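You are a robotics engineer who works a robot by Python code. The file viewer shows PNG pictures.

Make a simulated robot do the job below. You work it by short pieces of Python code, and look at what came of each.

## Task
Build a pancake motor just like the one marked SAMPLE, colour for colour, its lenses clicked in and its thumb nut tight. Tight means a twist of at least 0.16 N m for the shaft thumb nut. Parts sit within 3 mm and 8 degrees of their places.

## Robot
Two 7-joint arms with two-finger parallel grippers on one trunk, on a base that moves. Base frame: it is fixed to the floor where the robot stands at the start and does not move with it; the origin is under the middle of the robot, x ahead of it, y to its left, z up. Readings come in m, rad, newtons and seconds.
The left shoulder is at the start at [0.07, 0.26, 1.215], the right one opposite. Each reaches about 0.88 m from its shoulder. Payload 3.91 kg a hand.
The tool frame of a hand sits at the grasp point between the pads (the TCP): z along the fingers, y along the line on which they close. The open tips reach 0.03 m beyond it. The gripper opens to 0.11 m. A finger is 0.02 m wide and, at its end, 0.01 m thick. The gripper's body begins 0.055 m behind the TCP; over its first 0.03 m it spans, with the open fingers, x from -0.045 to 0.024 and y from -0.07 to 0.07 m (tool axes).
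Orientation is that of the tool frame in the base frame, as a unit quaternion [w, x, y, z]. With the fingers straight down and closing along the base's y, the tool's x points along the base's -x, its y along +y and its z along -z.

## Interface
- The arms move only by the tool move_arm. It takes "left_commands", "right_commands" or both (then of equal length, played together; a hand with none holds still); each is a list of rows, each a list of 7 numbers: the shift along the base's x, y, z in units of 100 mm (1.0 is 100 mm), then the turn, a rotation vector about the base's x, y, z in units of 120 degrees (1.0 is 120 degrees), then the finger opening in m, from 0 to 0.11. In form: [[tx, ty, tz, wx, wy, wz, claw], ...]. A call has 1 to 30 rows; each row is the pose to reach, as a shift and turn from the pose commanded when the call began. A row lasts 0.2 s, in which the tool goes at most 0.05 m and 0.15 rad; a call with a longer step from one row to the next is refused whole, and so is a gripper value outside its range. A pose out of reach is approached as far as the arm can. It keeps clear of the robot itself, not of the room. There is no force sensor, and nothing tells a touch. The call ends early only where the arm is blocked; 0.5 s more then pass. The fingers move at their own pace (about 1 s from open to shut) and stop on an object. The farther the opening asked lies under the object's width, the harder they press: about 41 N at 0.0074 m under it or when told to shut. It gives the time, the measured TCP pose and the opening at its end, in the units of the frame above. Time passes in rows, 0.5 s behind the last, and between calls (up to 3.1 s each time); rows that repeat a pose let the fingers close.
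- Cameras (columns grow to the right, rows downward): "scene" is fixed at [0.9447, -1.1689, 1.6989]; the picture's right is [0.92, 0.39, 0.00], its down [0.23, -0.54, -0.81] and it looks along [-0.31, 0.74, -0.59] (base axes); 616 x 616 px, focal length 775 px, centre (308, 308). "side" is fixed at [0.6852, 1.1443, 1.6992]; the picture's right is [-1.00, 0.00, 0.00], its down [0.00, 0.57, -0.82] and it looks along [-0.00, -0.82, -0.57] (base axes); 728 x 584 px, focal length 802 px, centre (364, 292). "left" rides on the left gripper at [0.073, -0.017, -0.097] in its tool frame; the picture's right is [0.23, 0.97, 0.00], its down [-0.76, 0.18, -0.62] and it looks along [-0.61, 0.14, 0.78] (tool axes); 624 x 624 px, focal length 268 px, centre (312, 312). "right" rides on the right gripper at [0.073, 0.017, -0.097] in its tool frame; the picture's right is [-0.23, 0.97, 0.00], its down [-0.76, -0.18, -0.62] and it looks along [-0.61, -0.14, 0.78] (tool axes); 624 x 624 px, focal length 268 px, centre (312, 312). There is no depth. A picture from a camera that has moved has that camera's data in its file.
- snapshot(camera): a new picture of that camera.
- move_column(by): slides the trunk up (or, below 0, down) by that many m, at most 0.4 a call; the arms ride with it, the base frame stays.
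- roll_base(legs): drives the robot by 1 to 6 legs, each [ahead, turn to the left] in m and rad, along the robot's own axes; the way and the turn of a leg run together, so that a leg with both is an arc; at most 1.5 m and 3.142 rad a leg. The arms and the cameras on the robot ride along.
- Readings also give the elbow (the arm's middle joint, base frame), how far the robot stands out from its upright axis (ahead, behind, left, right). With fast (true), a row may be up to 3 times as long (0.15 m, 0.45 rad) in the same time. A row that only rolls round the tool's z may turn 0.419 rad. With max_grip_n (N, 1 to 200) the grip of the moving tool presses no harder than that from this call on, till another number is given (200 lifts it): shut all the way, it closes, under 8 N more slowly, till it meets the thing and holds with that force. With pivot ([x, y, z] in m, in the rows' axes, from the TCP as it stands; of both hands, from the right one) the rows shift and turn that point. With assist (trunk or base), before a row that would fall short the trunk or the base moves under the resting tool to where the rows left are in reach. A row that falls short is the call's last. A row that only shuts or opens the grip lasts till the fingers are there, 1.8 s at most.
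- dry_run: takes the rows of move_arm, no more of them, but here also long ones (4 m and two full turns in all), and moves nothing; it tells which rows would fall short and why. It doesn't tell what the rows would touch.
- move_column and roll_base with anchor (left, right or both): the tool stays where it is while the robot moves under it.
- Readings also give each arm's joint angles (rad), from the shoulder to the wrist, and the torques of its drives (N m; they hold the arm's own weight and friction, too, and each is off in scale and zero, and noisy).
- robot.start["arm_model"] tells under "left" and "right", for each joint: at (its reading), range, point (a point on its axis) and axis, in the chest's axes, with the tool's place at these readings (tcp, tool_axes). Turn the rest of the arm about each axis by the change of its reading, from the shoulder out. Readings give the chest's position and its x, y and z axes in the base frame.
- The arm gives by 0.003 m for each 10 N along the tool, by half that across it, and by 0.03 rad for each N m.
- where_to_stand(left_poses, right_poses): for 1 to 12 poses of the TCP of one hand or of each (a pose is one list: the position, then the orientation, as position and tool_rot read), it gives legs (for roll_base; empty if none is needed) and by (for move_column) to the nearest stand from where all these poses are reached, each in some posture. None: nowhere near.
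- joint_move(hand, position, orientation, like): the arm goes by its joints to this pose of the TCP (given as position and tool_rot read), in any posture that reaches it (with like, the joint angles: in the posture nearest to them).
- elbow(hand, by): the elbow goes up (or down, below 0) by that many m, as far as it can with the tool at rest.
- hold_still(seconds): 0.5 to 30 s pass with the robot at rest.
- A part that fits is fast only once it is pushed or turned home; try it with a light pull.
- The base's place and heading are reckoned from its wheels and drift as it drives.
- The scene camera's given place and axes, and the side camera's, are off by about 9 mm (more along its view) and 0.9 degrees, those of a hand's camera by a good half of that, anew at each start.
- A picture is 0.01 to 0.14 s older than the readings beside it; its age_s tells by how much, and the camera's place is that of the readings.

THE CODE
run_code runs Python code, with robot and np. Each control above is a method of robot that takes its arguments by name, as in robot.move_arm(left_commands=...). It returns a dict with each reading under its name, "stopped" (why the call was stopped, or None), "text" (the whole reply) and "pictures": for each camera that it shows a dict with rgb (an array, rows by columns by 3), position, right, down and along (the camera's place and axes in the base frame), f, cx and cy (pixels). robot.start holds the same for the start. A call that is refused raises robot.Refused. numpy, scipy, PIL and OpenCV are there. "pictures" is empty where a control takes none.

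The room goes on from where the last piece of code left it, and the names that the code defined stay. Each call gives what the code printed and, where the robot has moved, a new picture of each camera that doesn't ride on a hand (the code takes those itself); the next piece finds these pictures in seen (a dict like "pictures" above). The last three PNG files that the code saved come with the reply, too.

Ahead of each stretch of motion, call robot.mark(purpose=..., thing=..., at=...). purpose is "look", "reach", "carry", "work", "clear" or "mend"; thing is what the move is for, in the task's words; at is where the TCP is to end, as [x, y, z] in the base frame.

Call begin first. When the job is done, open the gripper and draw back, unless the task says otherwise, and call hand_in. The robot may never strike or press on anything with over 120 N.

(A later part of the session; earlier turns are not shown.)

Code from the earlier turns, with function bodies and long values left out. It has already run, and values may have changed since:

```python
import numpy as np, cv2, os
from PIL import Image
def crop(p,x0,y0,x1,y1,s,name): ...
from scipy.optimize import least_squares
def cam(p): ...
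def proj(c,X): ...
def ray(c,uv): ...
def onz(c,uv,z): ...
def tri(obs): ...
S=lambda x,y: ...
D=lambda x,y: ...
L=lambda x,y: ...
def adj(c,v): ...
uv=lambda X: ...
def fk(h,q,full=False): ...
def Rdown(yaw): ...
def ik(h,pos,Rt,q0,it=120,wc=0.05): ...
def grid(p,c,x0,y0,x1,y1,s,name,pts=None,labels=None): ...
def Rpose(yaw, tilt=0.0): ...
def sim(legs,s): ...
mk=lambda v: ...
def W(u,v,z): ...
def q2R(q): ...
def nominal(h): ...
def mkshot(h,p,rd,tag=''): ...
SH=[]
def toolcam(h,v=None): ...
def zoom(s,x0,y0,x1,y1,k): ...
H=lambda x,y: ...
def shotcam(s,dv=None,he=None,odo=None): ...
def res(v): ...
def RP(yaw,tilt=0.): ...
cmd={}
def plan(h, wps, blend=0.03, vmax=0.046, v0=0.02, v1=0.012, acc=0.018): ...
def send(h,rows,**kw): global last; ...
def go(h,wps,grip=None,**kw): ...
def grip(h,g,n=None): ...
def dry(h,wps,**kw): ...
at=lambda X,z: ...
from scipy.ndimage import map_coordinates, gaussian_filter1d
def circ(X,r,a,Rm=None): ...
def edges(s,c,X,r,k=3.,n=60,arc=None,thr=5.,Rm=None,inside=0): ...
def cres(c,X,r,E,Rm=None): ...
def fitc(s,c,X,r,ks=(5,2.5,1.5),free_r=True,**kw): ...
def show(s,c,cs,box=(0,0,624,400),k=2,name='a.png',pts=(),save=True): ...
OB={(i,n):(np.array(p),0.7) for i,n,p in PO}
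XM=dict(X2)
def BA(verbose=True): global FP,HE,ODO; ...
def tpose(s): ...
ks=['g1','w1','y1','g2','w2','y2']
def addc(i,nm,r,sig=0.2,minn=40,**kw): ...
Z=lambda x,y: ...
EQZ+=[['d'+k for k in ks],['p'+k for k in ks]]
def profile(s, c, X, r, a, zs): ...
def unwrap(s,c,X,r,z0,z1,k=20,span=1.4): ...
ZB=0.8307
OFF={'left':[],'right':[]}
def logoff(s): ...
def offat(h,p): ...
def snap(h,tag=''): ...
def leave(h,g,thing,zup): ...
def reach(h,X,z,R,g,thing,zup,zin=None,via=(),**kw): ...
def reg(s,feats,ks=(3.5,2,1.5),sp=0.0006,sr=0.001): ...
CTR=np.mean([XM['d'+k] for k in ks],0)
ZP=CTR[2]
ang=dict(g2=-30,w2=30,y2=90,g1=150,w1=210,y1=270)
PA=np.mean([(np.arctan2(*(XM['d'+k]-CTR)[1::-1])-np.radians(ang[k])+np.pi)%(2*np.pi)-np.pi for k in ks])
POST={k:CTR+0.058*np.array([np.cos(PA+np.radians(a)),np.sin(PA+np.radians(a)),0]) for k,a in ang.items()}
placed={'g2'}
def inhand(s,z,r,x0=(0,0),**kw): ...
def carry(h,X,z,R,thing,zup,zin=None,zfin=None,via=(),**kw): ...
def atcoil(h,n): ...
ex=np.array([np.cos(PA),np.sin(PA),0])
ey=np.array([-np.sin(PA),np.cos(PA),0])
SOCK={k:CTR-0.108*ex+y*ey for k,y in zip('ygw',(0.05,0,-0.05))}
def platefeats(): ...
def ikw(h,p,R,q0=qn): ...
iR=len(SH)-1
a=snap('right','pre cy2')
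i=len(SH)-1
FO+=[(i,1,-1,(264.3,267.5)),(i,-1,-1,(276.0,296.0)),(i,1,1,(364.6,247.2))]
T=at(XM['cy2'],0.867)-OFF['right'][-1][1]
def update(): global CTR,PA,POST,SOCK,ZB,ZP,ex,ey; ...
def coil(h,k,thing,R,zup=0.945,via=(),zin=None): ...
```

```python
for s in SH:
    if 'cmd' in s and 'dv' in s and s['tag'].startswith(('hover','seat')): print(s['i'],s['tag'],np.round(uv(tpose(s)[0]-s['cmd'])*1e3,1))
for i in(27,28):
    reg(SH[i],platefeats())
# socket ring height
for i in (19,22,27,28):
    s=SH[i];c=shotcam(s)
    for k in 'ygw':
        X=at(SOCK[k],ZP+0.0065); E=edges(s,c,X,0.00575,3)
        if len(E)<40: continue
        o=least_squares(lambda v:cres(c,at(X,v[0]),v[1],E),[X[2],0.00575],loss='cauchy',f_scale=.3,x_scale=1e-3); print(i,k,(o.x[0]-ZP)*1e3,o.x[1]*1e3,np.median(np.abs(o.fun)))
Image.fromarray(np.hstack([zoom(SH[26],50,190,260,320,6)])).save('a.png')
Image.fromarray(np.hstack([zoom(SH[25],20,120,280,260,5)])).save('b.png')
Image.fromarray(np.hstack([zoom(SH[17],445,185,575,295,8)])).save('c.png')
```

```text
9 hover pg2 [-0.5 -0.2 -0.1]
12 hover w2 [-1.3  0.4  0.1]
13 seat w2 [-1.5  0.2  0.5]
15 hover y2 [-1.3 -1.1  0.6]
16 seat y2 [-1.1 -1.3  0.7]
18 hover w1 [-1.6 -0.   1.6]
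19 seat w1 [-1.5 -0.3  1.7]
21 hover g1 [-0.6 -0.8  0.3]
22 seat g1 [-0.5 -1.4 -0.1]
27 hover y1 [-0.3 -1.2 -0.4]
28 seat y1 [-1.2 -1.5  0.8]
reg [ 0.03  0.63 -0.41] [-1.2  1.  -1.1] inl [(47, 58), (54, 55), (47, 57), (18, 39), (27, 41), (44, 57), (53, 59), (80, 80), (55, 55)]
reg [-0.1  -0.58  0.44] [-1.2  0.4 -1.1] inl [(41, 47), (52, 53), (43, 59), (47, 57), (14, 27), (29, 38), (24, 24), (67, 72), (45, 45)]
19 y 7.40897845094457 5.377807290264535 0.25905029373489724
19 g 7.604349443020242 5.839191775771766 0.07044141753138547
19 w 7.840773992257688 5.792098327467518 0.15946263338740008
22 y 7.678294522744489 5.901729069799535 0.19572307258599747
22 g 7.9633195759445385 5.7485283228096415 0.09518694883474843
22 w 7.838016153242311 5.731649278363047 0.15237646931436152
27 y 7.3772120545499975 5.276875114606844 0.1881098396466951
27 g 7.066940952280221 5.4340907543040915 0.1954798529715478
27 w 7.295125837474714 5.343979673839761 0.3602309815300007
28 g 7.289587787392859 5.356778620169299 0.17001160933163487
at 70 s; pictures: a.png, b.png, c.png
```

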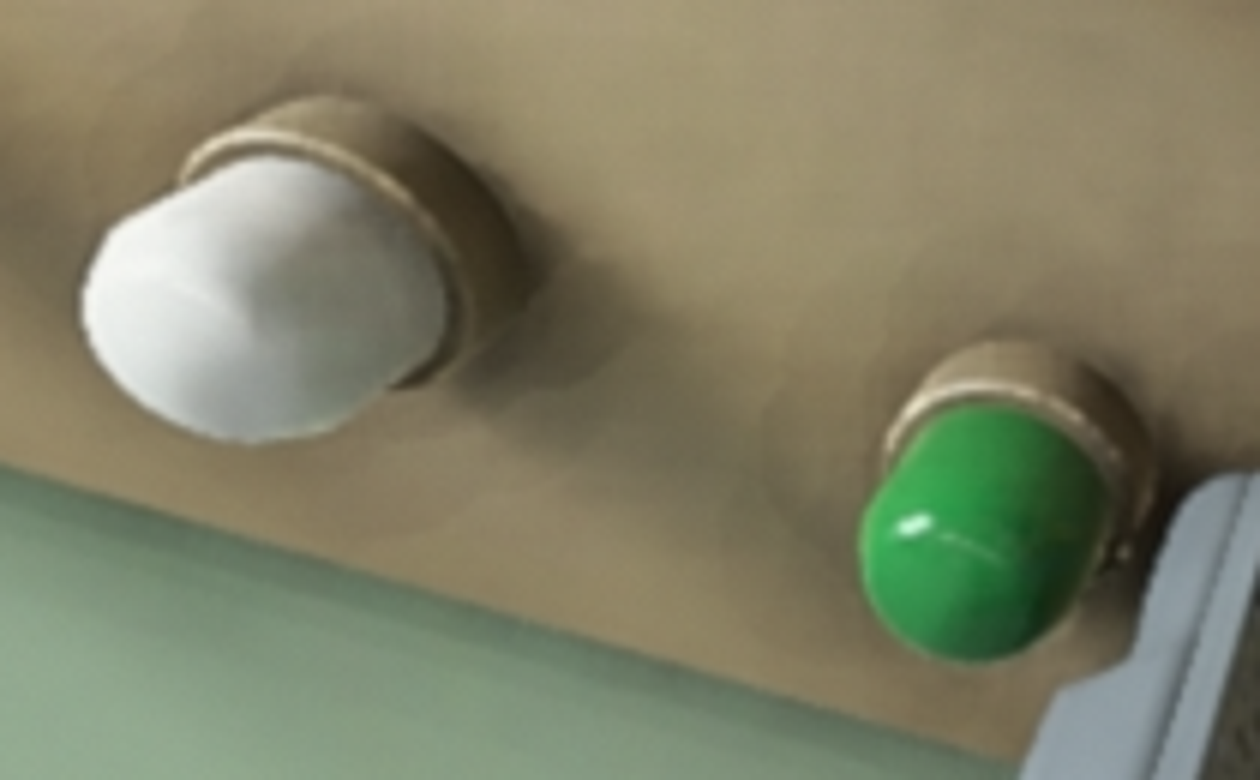

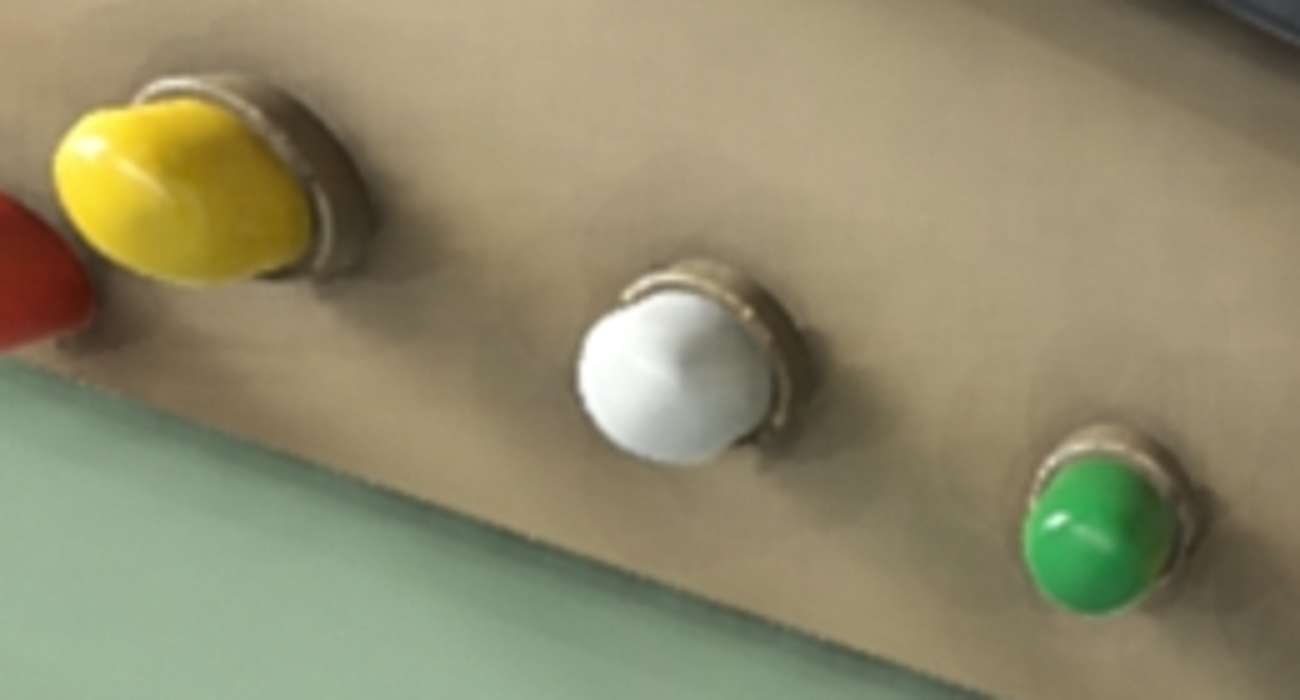

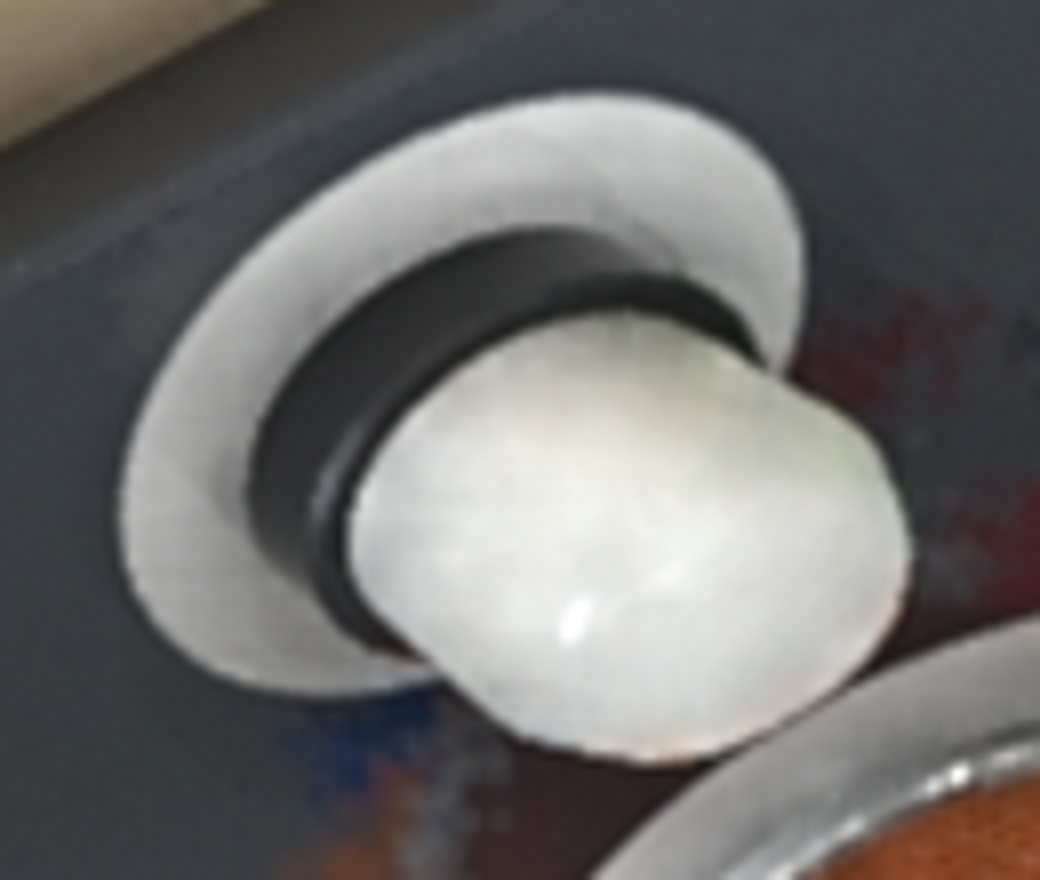

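```python
from scipy.spatial import ConvexHull
AA=np.linspace(0,2*np.pi,96,endpoint=False)
def solid(X,prof,Rm=None):
    Rm=np.eye(3) if Rm is None else Rm
    return np.concatenate([circ(np.asarray(X)+Rm[:,2]*z,r,AA,Rm) for r,z in prof])
def hullpts(c,Q,n=70):
    p=proj(c,Q); hp=p[ConvexHull(p).vertices]; hp=np.r_[hp,hp[:1]]; d=np.diff(hp,axis=0); l=np.linalg.norm(d,axis=1); s=np.r_[0,np.cumsum(l)]
    t=np.linspace(0,s[-1],n,endpoint=False); j=np.searchsorted(s,t,'right')-1
    tt=d[j]/l[j,None]; return hp[j]+tt*(t-s[j])[:,None],np.stack([tt[:,1],-tt[:,0]],1)
def seek(s,p,nn,k,thr=5.,mask=None):
    t=np.stack([-nn[:,1],nn[:,0]],1); ds=np.arange(-k-1.5,k+1.51,0.125); im=s['rgb'].astype(float); pr=0
    for o in(-.5,0,.5):
        Q=p[:,None]+nn[:,None]*ds[None,:,None]+t[:,None]*o
        pr=pr+np.stack([map_coordinates(im[...,j],[Q[...,1]-.5,Q[...,0]-.5],order=1,mode='nearest') for j in range(3)],-1)/3
    g=np.linalg.norm(gaussian_filter1d(pr,3.,axis=1,order=1),axis=2)*8; E=[];N=[]
    for i in range(len(p)):
        if not(3<p[i,0]<im.shape[1]-3 and 3<p[i,1]<im.shape[0]-3) or (mask is not None and not mask(p[i],nn[i])): continue
        gi=g[i]; pk=[j for j in range(12,len(ds)-12) if gi[j]>=gi[j-1] and gi[j]>gi[j+1] and gi[j]>thr]
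        if not pk: continue
        j=max(pk,key=lambda j:gi[j]*np.exp(-(ds[j]/k)**2)); w=np.clip(gi[j-6:j+7]-0.6*gi[j],0,None)
        E.append(p[i]+nn[i]*(w@ds[j-6:j+7]/w.sum()));N.append(nn[i])
    return np.array(E).reshape(-1,2),np.array(N).reshape(-1,2)
def fits(views,model,v0,sig,ks=(5,3,2,1.5),mask=None,thr=5.):
    # views: [(shot,cam)], model(v,j)->3D points of a convex solid in view j
    v=np.array(v0,float); v0=v.copy()
    for k in ks:
        EN=[seek(s,*hullpts(c,model(v,j)),k,thr,mask) for j,(s,c) in enumerate(views)]
        raw=lambda v:np.concatenate([(E*N).sum(1)-(N@proj(c,model(v,j)).T).max(1) for j,((s,c),(E,N)) in enumerate(zip(views,EN))])
        fs=0.3*k/1.5
        def f(v):
            e=raw(v); return np.r_[np.sign(e)*fs*np.sqrt(np.log1p((e/fs)**2))/0.4,(v-v0)/sig]
        v=least_squares(f,v,x_scale=np.array(sig)*np.ones(len(v))).x
    e=raw(v); ok=np.abs(e)<0.6
    return dict(v=v,n=int(ok.sum()),N=len(e),rms=float(np.sqrt((e[ok]**2).mean())))
def showh(s,c,Qs,box,k,name=None):
    return show(s,c,[],box,k,name or 'x.png',pts=[p for Q in Qs for p in hullpts(c,Q)[0]],save=name is not None)
for i in(25,26): print(reg(SH[i],[(POST['w2'],0.0272,{}),(POST['g2'],0.0272,{})]))
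lp=lambda v:[(v[0],0),(v[0],v[1]),(v[2],v[3]),(v[4],v[5])]
vs=[(25,0),(26,0),(25,1),(26,1),(25,2),(9,0),(10,0),(24,0),(24,1),(24,2),(2,0),(2,1)]
mod=lambda v,j:solid([v[7+2*vs[j][1]],v[8+2*vs[j][1]],v[6]],lp(v))
v0=np.r_[0.009,0.012,0.0075,0.017,0.004,0.02,ZB+0.008,XM['lg'][:2],XM['lw'][:2],XM['ly'][:2]]
f=fits([(SH[i],shotcam(SH[i])) for i,k in vs],mod,v0,0.003); v=f['v']; print(f,v[6]-ZB); LP=lp(v); ZL=v[6]
for k,n in enumerate(['lg','lw','ly']): XM[n]=np.r_[v[7+2*k:9+2*k],ZL]; print(uv(XM[n]))
showh(SH[26],shotcam(SH[26]),[solid(XM[n],LP) for n in('lg','lw')],(50,190,260,320),6,'a.png')
s=SH[17]; c=shotcam(s); g=fitc(s,c,onz(c,(445+462/8,185+393/8),ZP),0.0172); print(uv(g['X']),g['r'],g['n'])
f=fits([(s,c)],lambda v,j:solid(at(g['X'],v[0]),LP),[ZP+0.008],0.003); print(f,f['v'][0]-ZP)
showh(s,c,[solid(at(g['X'],f['v'][0]),LP)],(445,185,575,295),8,'b.png');
```

```text
reg [ 0.11 -0.67  0.71] [-0.3  0.1 -0. ] inl [(47, 47), (26, 27)]
73
reg [0.3  0.06 0.77] [-0.1  0.1 -0.1] inl [(38, 38), (15, 15)]
53
{'v': array([ 0.009 ,  0.0108,  0.0074,  0.015 ,  0.0071,  0.0155,  0.8408,  0.8797, -0.1309,  0.8889, -0.1844,  0.8975, -0.2386]), 'n': 653, 'N': 825, 'rms': 0.26936839575708293} 0.009346652152889545
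[ 0.8496 -0.2632  0.8408]
[ 0.8505 -0.3175  0.8408]
[ 0.8508 -0.3723  0.8408]
[0.6321 0.1466 0.8477] 0.01721083478416139 48
{'v': array([0.8561]), 'n': 70, 'N': 70, 'rms': 0.3776330101421855} 0.008365578105907656
at 70 s; pictures: a.png, b.png
```

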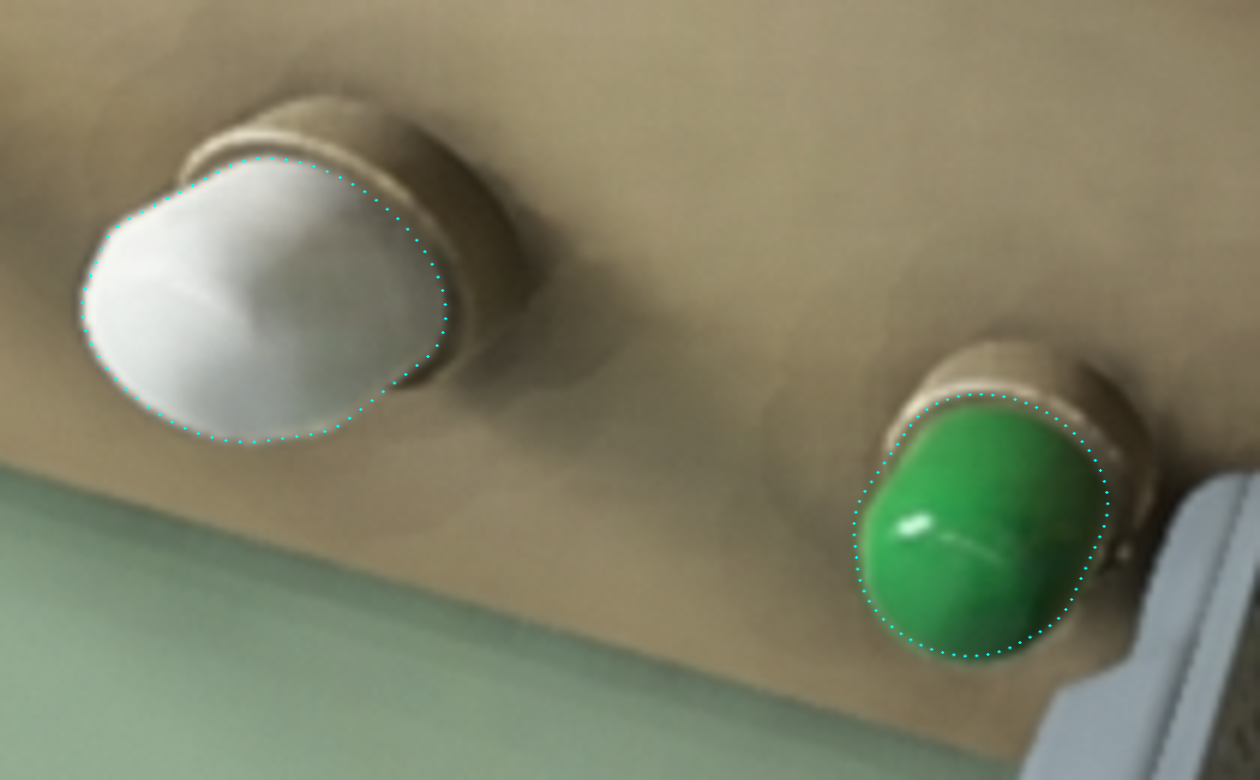

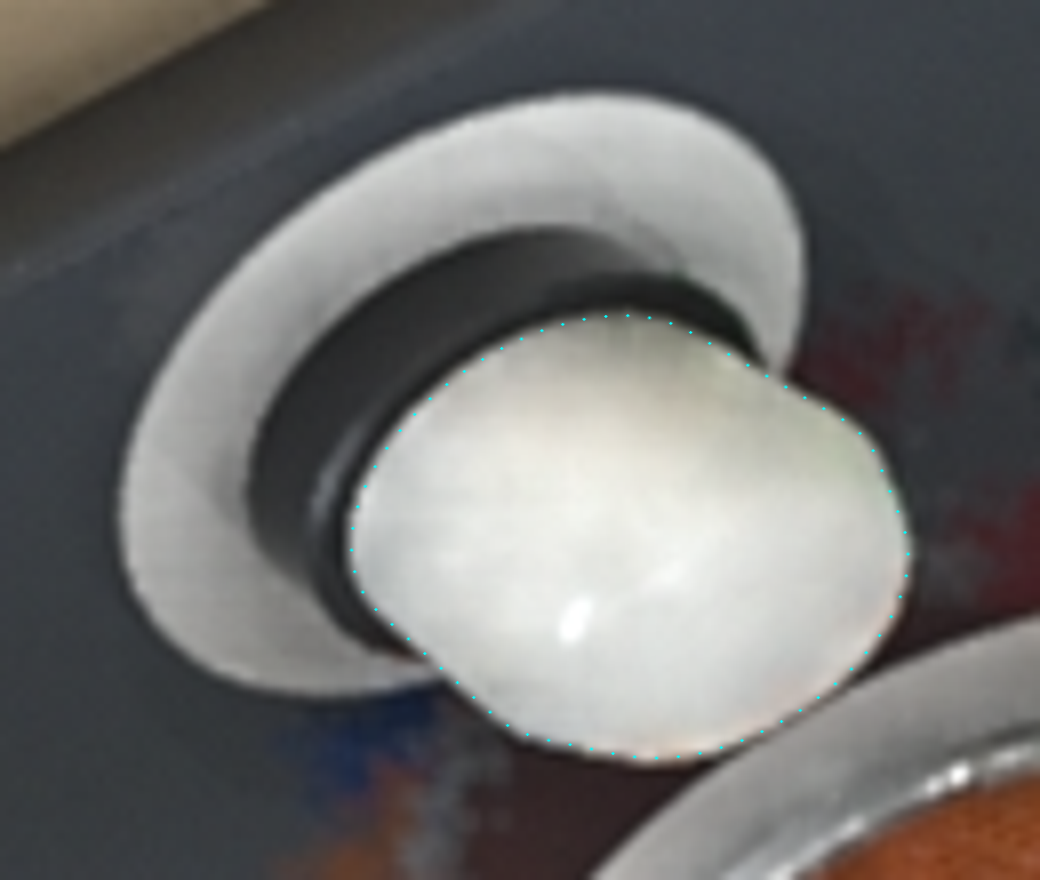

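```python
def chan(s,col):
    im=s['rgb'].astype(float); R_,G_,B_=im[...,0],im[...,1],im[...,2]
    x={'g':G_-(R_+B_)/2,'y':(R_+G_)/2-B_,'w':B_,'r':R_-(G_+B_)/2,'b':B_-R_}[col]
    return dict(s,rgb=np.stack([x,x,x],-1)*0.6)
mod=lambda v,j:solid([v[7+2*vs[j][1]],v[8+2*vs[j][1]],v[6]],lp(v))
v0=np.r_[0.009,0.011,0.0074,0.015,0.005,0.017,ZB+0.0085,XM['lg'][:2],XM['lw'][:2],XM['ly'][:2]]
f=fits([(chan(SH[i],'gwy'[k]),shotcam(SH[i])) for i,k in vs],mod,v0,0.003); v=f['v']; print(f,v[6]-ZB); LP=lp(v); ZL=v[6]
for k,n in enumerate(['lg','lw','ly']): XM[n]=np.r_[v[7+2*k:9+2*k],ZL]; print(uv(XM[n]))
s=SH[17]; c=shotcam(s); f=fits([(s,c)],lambda v,j:solid(at(g['X'],v[0]),LP),[ZP+0.008],0.003); print(f,f['v'][0]-ZP); ZSEAT=f['v'][0]-ZP
logoff(SH[28])
leave('right',0.047,'yellow coil',0.94)
reach('right',XM['ly'],ZL+0.0325,RP(80),0.03,'yellow lens',0.945,0.935)
s=snap('right','down ly'); logoff(s)
def lensfit(s,col,z,x0=0.,sig=(0.003,0.002,0.0005),**kw):
    Rf=np.diag([1.,-1,-1]); tc=toolcam(s['h'])
    f=fits([(chan(s,col),tc)],lambda v,j:solid(v,LP,Rf),[x0,0,z],sig,**kw); print('lens in hand',np.round(f['v']*1e3,2),f['n'],f['N'],round(f['rms'],2))
    f['im']=showh(s,tc,[solid(f['v'],LP,Rf)],(260,220,380,340),5); return f
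f=lensfit(s,'y',tpose(s)[0][2]-ZL); Image.fromarray(f['im']).save('b.png'); crop(s,0,0,624,400,2,'a.png')
```

```text
{'v': array([ 0.0088,  0.0107,  0.007 ,  0.0153,  0.0048,  0.0167,  0.8408,  0.8805, -0.1304,  0.8891, -0.1848,  0.8975, -0.2388]), 'n': 625, 'N': 818, 'rms': 0.2668806061394119} 0.009282879002570854
[ 0.8504 -0.2628  0.8408]
[ 0.8506 -0.3179  0.8408]
[ 0.8507 -0.3726  0.8408]
{'v': array([0.8565]), 'n': 22, 'N': 63, 'rms': 0.34804101968453444} 0.008843385980180751
right 1 rows t 70.6 uv [ 0.6958 -0.3448  0.8827] err mm [-1.1 -0.1  0.4] mrad [3. 3. 3.] gap 0.0474 q [ 1.74  0.3  -2.09  1.99 -1.08 -0.03  2.6 ] cz 1.2116
right 10 rows t 73.3 uv [ 0.8512 -0.3721  0.8735] err mm [ 0.9 -0.3 -0.2] mrad [-2. -1.  5.] gap 0.0306 q [ 1.7   0.21 -2.19  1.31 -1.02  0.27  1.32] cz 1.2141
lens in hand [ 2.26  1.34 33.08] 55 65 0.22
at 73 s; pictures: scene, side, b.png, a.png
```

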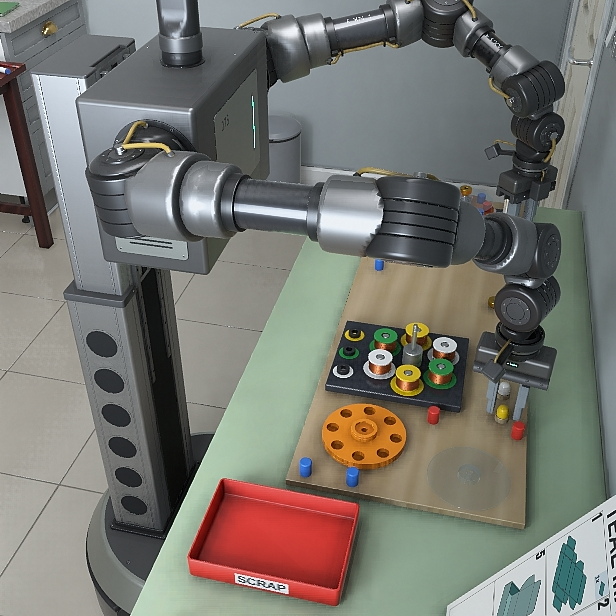

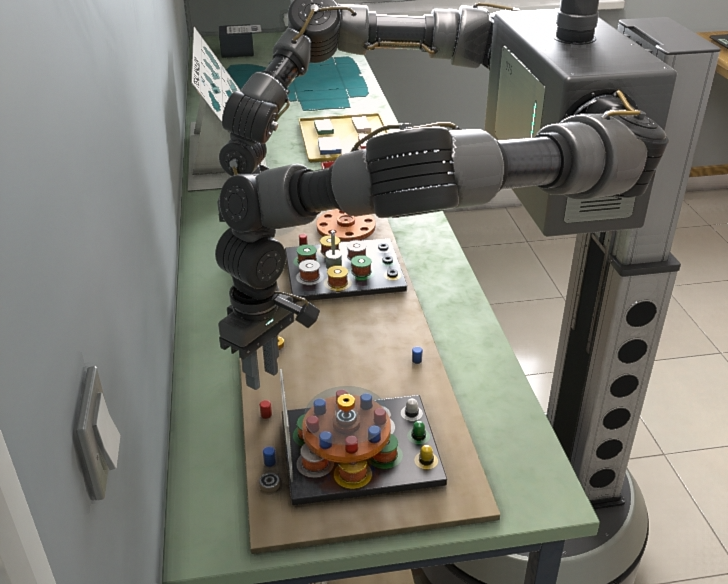

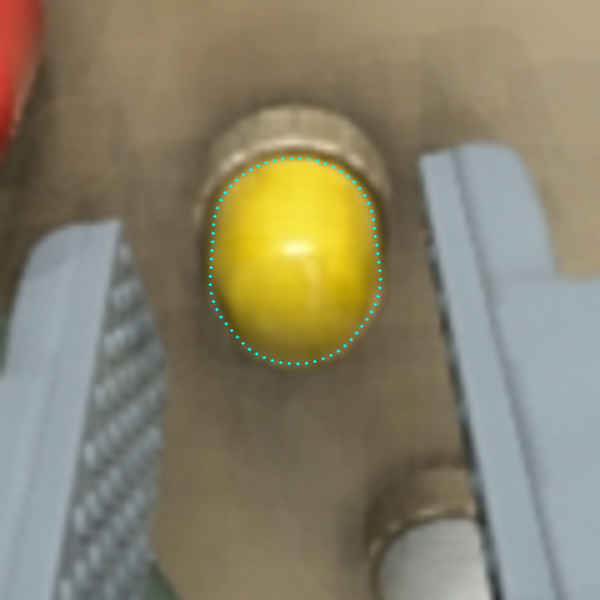

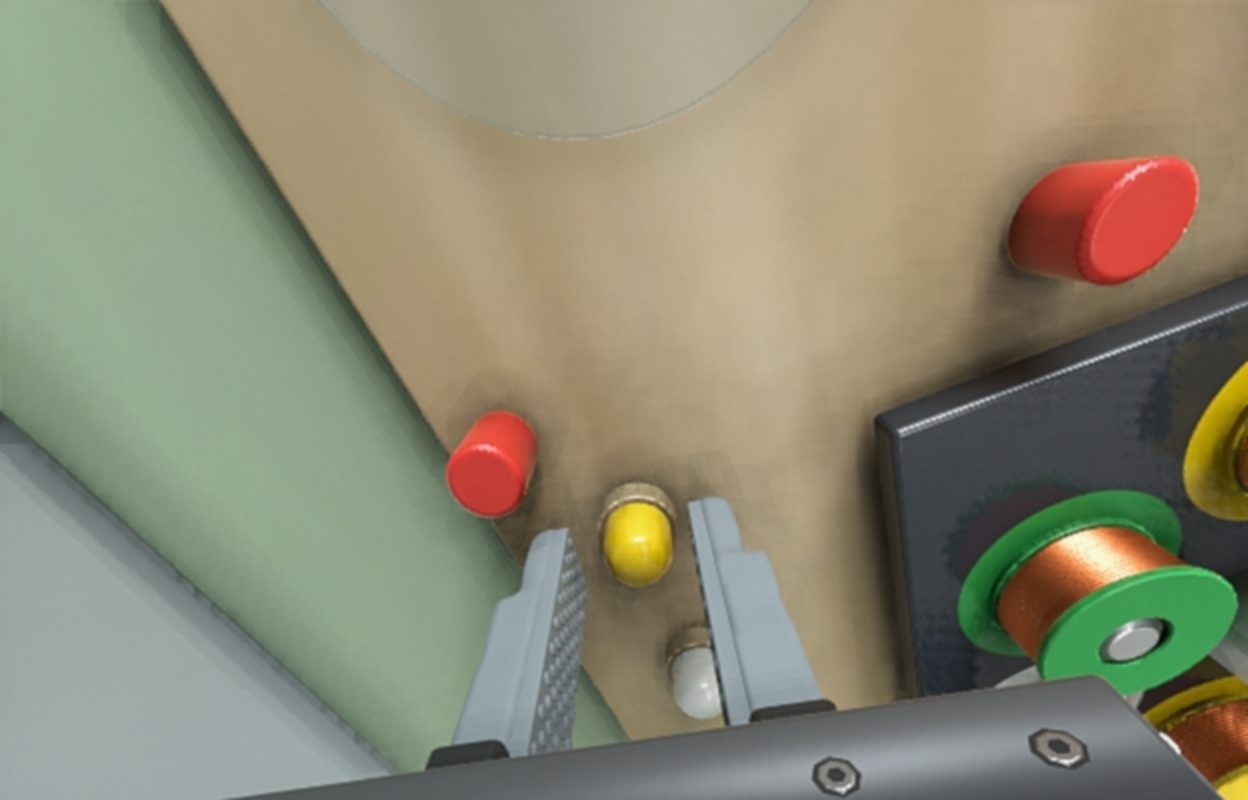

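```python
def close(h,dxy,n,g=0.0):
    d=cmd[h]['R']@np.array([dxy[0],dxy[1],0.]); d[2]=0
    rows=[[*(d*10),0,0,0,cmd[h]['g']],[*(d*10),0,0,0,g]] if np.linalg.norm(d)>0.0006 else [[0,0,0,0,0,0,g]]
    if len(rows)>1: rows=[rows[0],rows[0],rows[1]] if np.linalg.norm(d)>0.004 else rows
    return send(h,[[float(x) for x in r] for r in rows],max_grip_n=n)
reg(s,platefeats()); zt=tpose(s)[0][2]-ZL; print(zt)
close('right',f['v'][:2],41)
s=snap('right','hold ly'); f=lensfit(s,'y',zt); im0=f['im']
carry('right',SOCK['y'],ZP+0.0078+0.008+0.005+zt,RP(80),'yellow lens',0.99,zfin=ZP+0.008+zt,blend=0.05)
s=snap('right','hover sy'); reg(s,platefeats()); logoff(s); f=lensfit(s,'y',zt)
pt,Rt=tpose(s); print(uv(SOCK['y']-(pt+Rt@f['v']))*1e3)
Image.fromarray(np.hstack([im0,f['im']])).save('b.png'); crop(s,0,0,624,400,2,'a.png')
```

```text
reg [0.5  1.47 0.27] [-0.6 -0.1 -1. ] inl [(24, 24), (59, 62), (16, 39), (15, 17)]
0.03268894876094908
right 2 rows t 73.9 uv [ 0.8494 -0.3741  0.8735] err mm [1.2 0.5 1.2] mrad [-2. -1.  5.] gap 0.0164 q [ 1.7   0.22 -2.19  1.32 -1.02  0.26  1.32] cz 1.2141
lens in hand [ 0.12  0.24 32.52] 47 56 0.2
right 12 rows t 76.7 uv [ 0.5887 -0.2369  0.9012] err mm [-0.4 -0.   0.7] mrad [-2. -1.  5.] gap 0.0164 q [ 1.73 -0.03 -1.95  2.18 -1.17 -0.08  2.34] cz 1.2138
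reg [-0.63 -0.42  0.21] [-0.5 -0.9 -2.3] inl [(51, 64), (55, 57), (28, 29), (24, 25), (33, 46), (43, 53), (47, 59), (80, 80), (58, 58)]
lens in hand [ 0.69  0.3  32.15] 35 55 0.29
[  0.6602   1.3149 -22.5635]
at 77 s; pictures: scene, side, b.png, a.png
```

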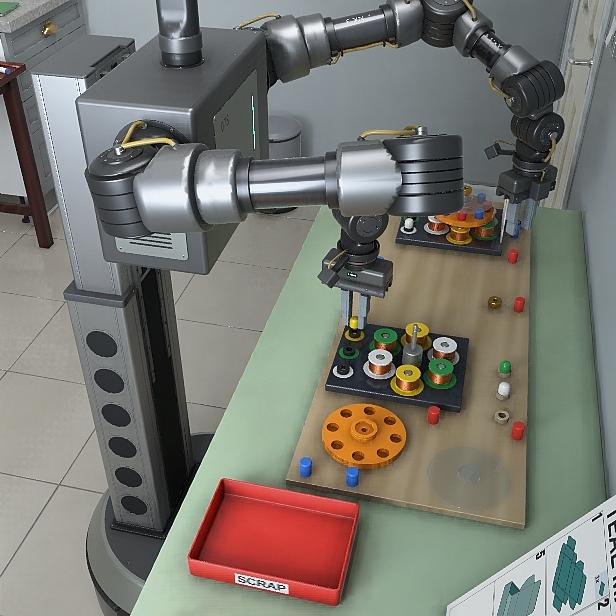

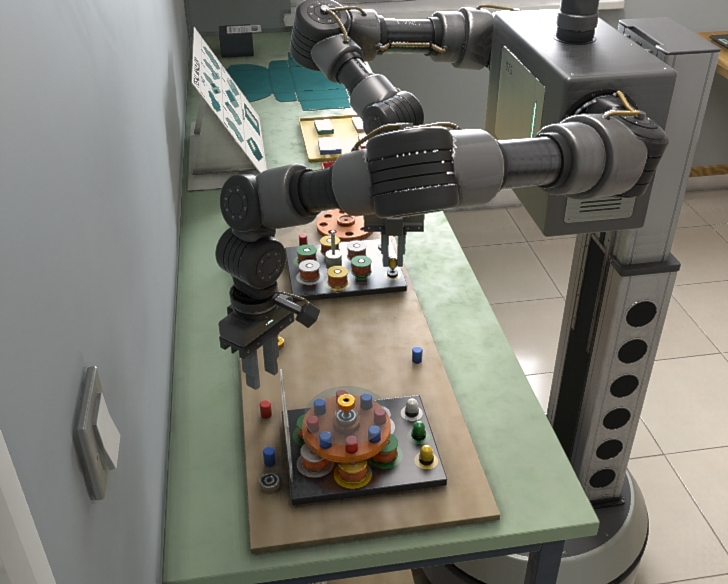

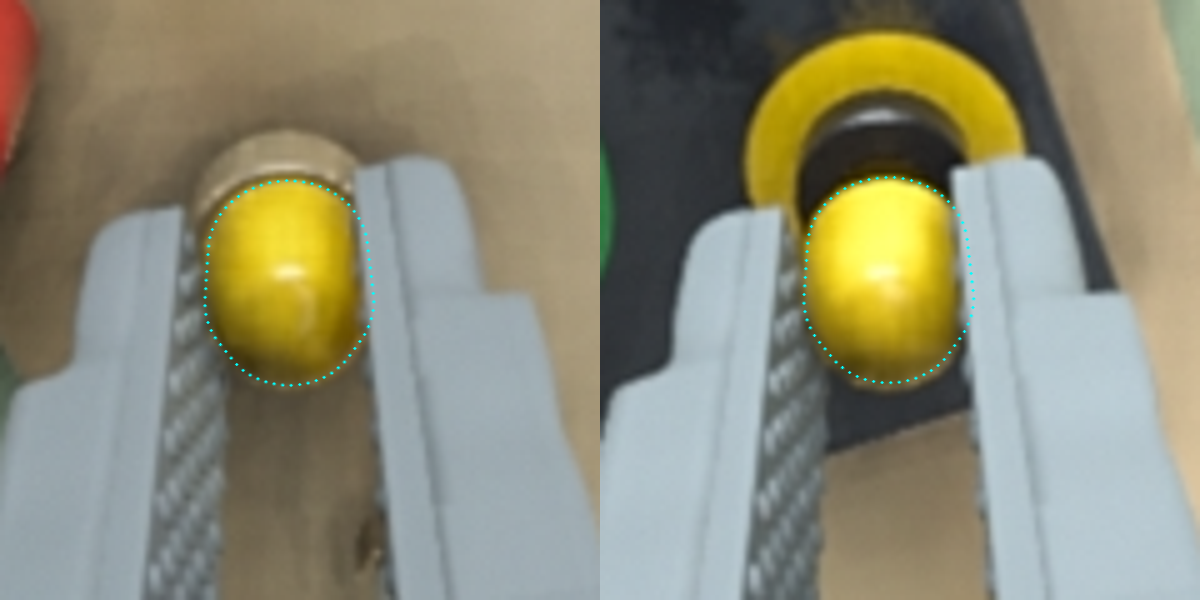

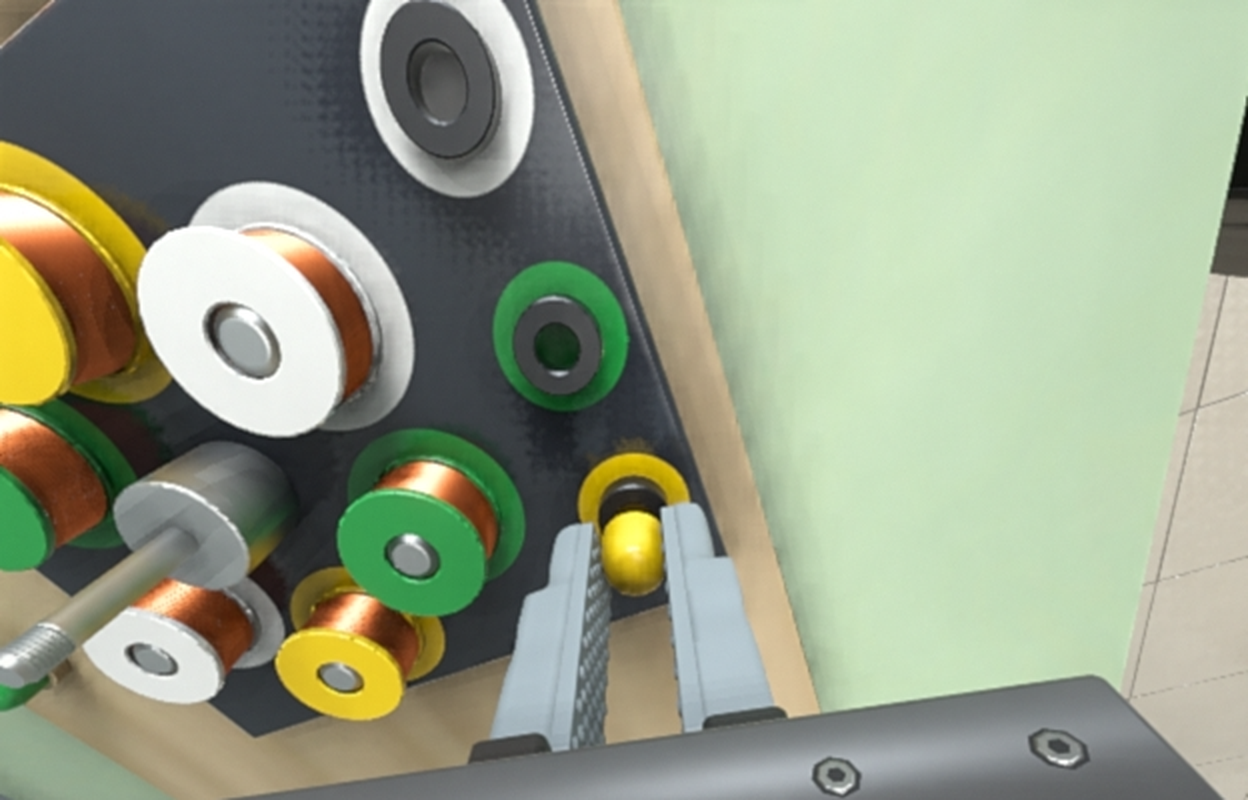

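```python
def autoadd(i):
    s=SH[i]; c=shotcam(s)
    for n,rr in [('d'+k,0.0272) for k in ks]+[('e'+k,0.0172) for k in 'ygw']:
        f=fitc(s,c,XM[n],rr,ks=(3,2,1.5),n=80)
        if f and f['n']>=44 and f['rms']<0.17 and abs(f['r']-rr)<0.0003: OB[(i,n)]=(proj(c,f['X']),0.15 if f['n']>=72 else 0.3); print(i,n,f['n'],end='; ')
for i in(27,28,len(SH)-1): autoadd(i)
z0=ZP; sd=BA(False); update(); ZL+=ZP-z0
for n in('lg','lw','ly'): XM[n][2]=ZL
s=SH[-1]; reg(s,platefeats()); pt,Rt=tpose(s); held=np.array([0.0002,0.0002,0.0325])
f=lensfit(SH[-2],'y',0.0326); f2=lensfit(s,'y',0.0326)
print(uv(SOCK['y']-(pt+Rt@f['v']))*1e3)
a=dict(rgb=seen['side']['rgb']);b=dict(rgb=seen['scene']['rgb'])
Image.fromarray(np.hstack([zoom(a,372,245,412,290,14),zoom(b,335,305,375,350,14)])).save('a.png')
```

```text
27 dw1 55; 27 dy1 48; 27 ey 54; 27 eg 80; 27 ew 55; 28 dw1 52; 28 ew 45; 31 dg1 55; 31 dw1 56; 31 ey 48; 31 eg 80; 31 ew 58; cost 90.3 n 810 
HE [-1.8697 -3.4828  3.5683  2.9534  2.3674  7.9619  0.913  -2.4187 -0.119   4.5414 -1.701  -3.7181] 
sd [0.3143 0.217  0.7415 1.0788 1.5107 0.9307 0.3348 0.2251 0.7409 1.2652 1.5092 1.0043] 
odo [-0.0022  0.0016  0.0034] fp [0.0097 0.0009 0.03  ]
ctr [ 0.6961 -0.288   0.8477] 8.612651502016734 [array([-0.05, -0.14,  0.18]), array([ 0.02, -0.13,  0.13]), array([ 0.05, -0.05,  0.09])] [array([-0.06,  0.05,  0.13]), array([-0.02, -0.03,  0.02]), array([0.05, 0.01, 0.05]), array([-0.01,  0.04, -0.05]), array([-0.  , -0.06, -0.08]), array([ 0.03,  0.  , -0.06])]
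reg [-0.52 -0.29  0.1 ] [-0.7 -0.7 -1.8] inl [(52, 64), (55, 57), (28, 29), (25, 25), (33, 45), (43, 53), (47, 59), (80, 80), (58, 58)]
lens in hand [ 0.19  0.28 32.47] 47 56 0.21
lens in hand [ 0.78  0.35 32.06] 35 55 0.29
[  0.4972   0.7439 -22.1251]
at 77 s; pictures: a.png
```

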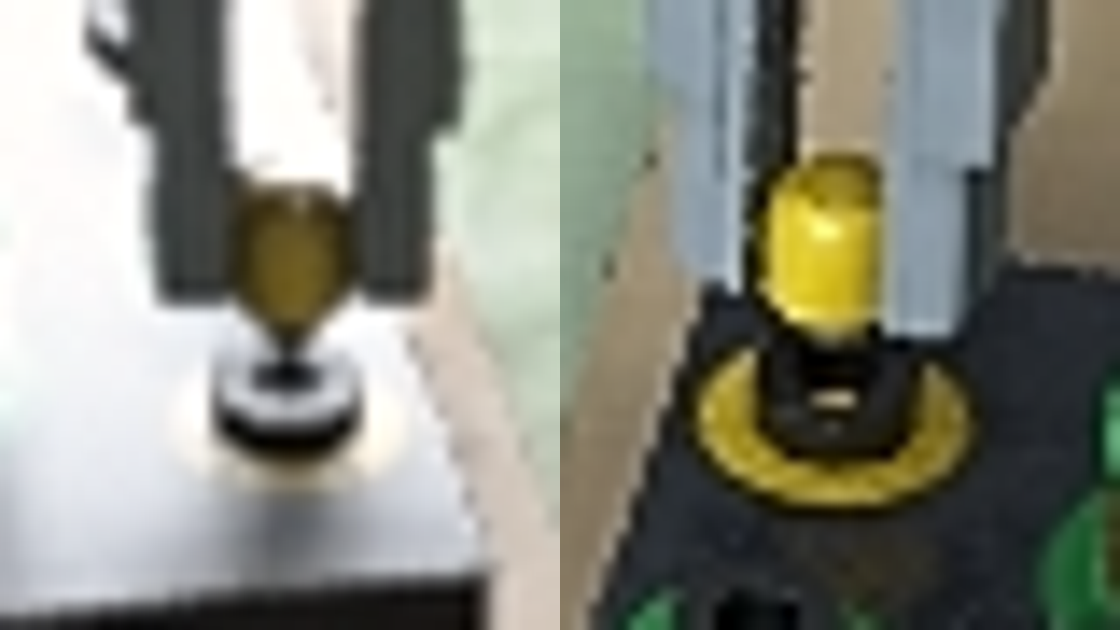

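```python
def rows_to(h,ps,g=None):
    g=cmd[h]['g'] if g is None else g
    return [[*[float(x) for x in (p-cmd[h]['p'])*10],0,0,0,g] for p in ps]
def lensstate(col,k,z0,tag):
    s=snap('right',tag); reg(s,platefeats(),sp=0.0008); f=lensfit(s,col,z0,sig=(0.0005,0.0005,0.002),x0=held[0]); pt,Rt=tpose(s)
    print(tag,'shoulder-socket',uv(pt+Rt@f['v']-SOCK[k])*1e3,'by hand',(pt[2]-z0-ZP)*1e3,'hand-cmd',uv(pt-s['cmd'])*1e3,'tq',s['tq']); return s,f
held=f['v'].copy(); dlt=at(SOCK['y'],ZP+0.0082)-(pt+Rt@held); T=cmd['right']['p']+dlt; print(SH[-1]['tq'],uv(pt-SH[-1]['cmd'])*1e3)
robot.mark(purpose='work',thing='yellow lens',at=(pt+dlt).tolist())
send('right',rows_to('right',[T+[0,0,z] for z in(0.011,0.007,0.003,0,-0.0025,-0.0045)]))
s,f=lensstate('y','y',held[2],'press y'); Image.fromarray(f['im']).save('b.png'); Ty=T
```

```text
[18.45  0.81  7.17  1.04  0.02  0.   -0.01] [-0.7379 -1.3122  1.1419]
right 6 rows t 78.1 uv [ 0.5892 -0.2362  0.8827] err mm [-0.9 -2.2  5.6] mrad [-2. -1.  5.] gap 0.0164 q [ 1.7  -0.04 -1.97  2.15 -1.17 -0.11  2.31] cz 1.2153
reg [-0.09  0.43  0.34] [-1.6 -0.4 -0.8] inl [(55, 62), (57, 60), (23, 24), (21, 25), (35, 50), (42, 54), (43, 56), (80, 80), (53, 53)]
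lens in hand [ 1.25  0.34 30.41] 50 55 0.28
press y shoulder-socket [-0.4235 -1.3561 10.2465] by hand 8.179709939189594 hand-cmd [-0.9284 -1.6029  5.6217] tq [13.93 -0.15  4.82 -0.52  0.7  -1.06  0.07]
at 78 s; pictures: scene, side, b.png
```

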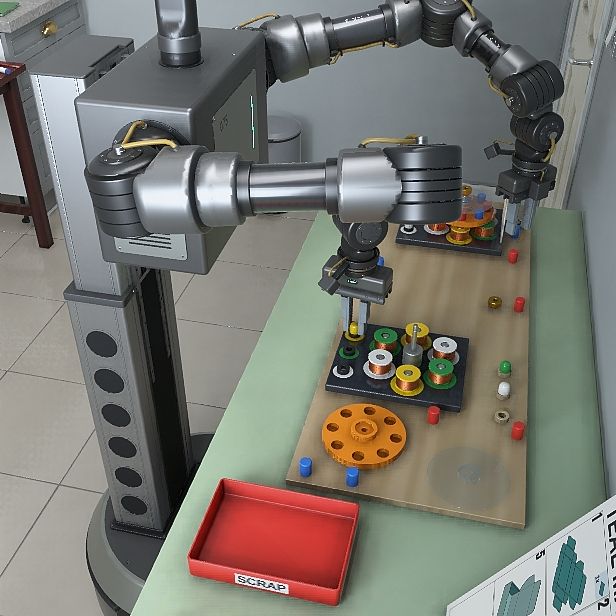

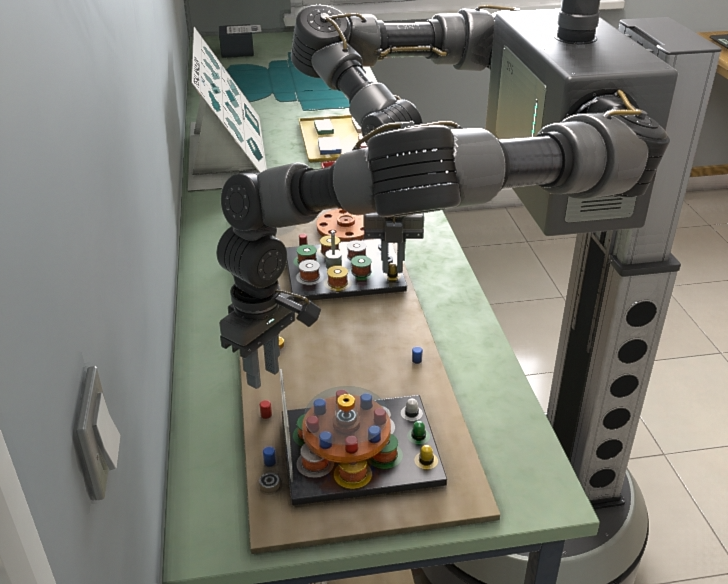

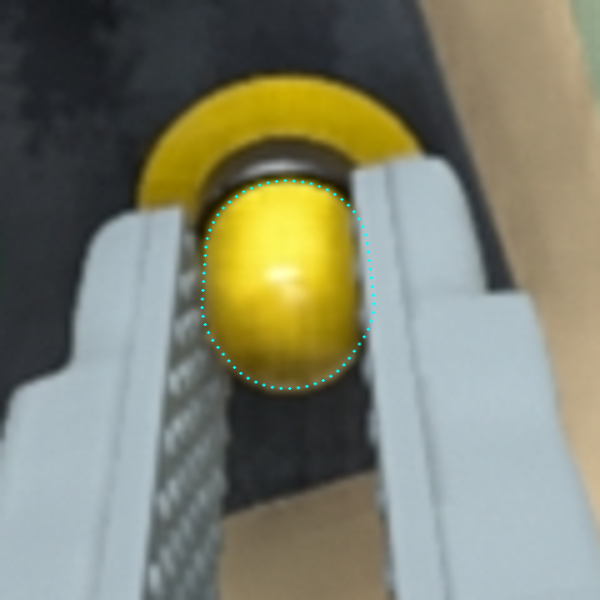

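```python
def lensz(s,col,k):
    c=shotcam(s); f=fits([(chan(s,col),c)],lambda v,j:solid(v,LP),at(SOCK[k],ZP+0.0085),(0.00005,0.00005,0.003)); print('lens shoulder over plate',round((f['v'][2]-ZP)*1e3,2),f['n'],f['N'])
    return showh(s,c,[solid(f['v'],LP)],(260,220,380,340),5)
im1=lensz(s,'y','y')
send('right',rows_to('right',[Ty+[0,0,z] for z in(-0.001,0.002)]))
s,f=lensstate('y','y',held[2],'pull y'); im2=lensz(s,'y','y'); Image.fromarray(np.hstack([im1,im2])).save('b.png')
```

```text
lens shoulder over plate 8.56 34 55
right 2 rows t 78.7 uv [ 0.5892 -0.2362  0.8892] err mm [-0.8 -2.1 -0.9] mrad [-4.  2.  5.] gap 0.0164 q [ 1.7  -0.04 -1.97  2.15 -1.17 -0.11  2.32] cz 1.2151
reg [-0.3   0.33 -0.13] [-0.8 -1.   0.1] inl [(54, 61), (58, 60), (24, 24), (20, 23), (32, 51), (45, 55), (41, 56), (80, 80), (53, 53)]
lens in hand [ 1.23  0.36 30.53] 48 55 0.29
pull y shoulder-socket [-0.4229 -1.2979 10.107 ] by hand 8.155726121170993 hand-cmd [-0.8252 -1.5135 -0.9022] tq [20.75  2.23  7.71 -0.26 -0.03 -0.88  0.1 ]
lens shoulder over plate 8.59 33 55
at 79 s; pictures: scene, side, b.png
```

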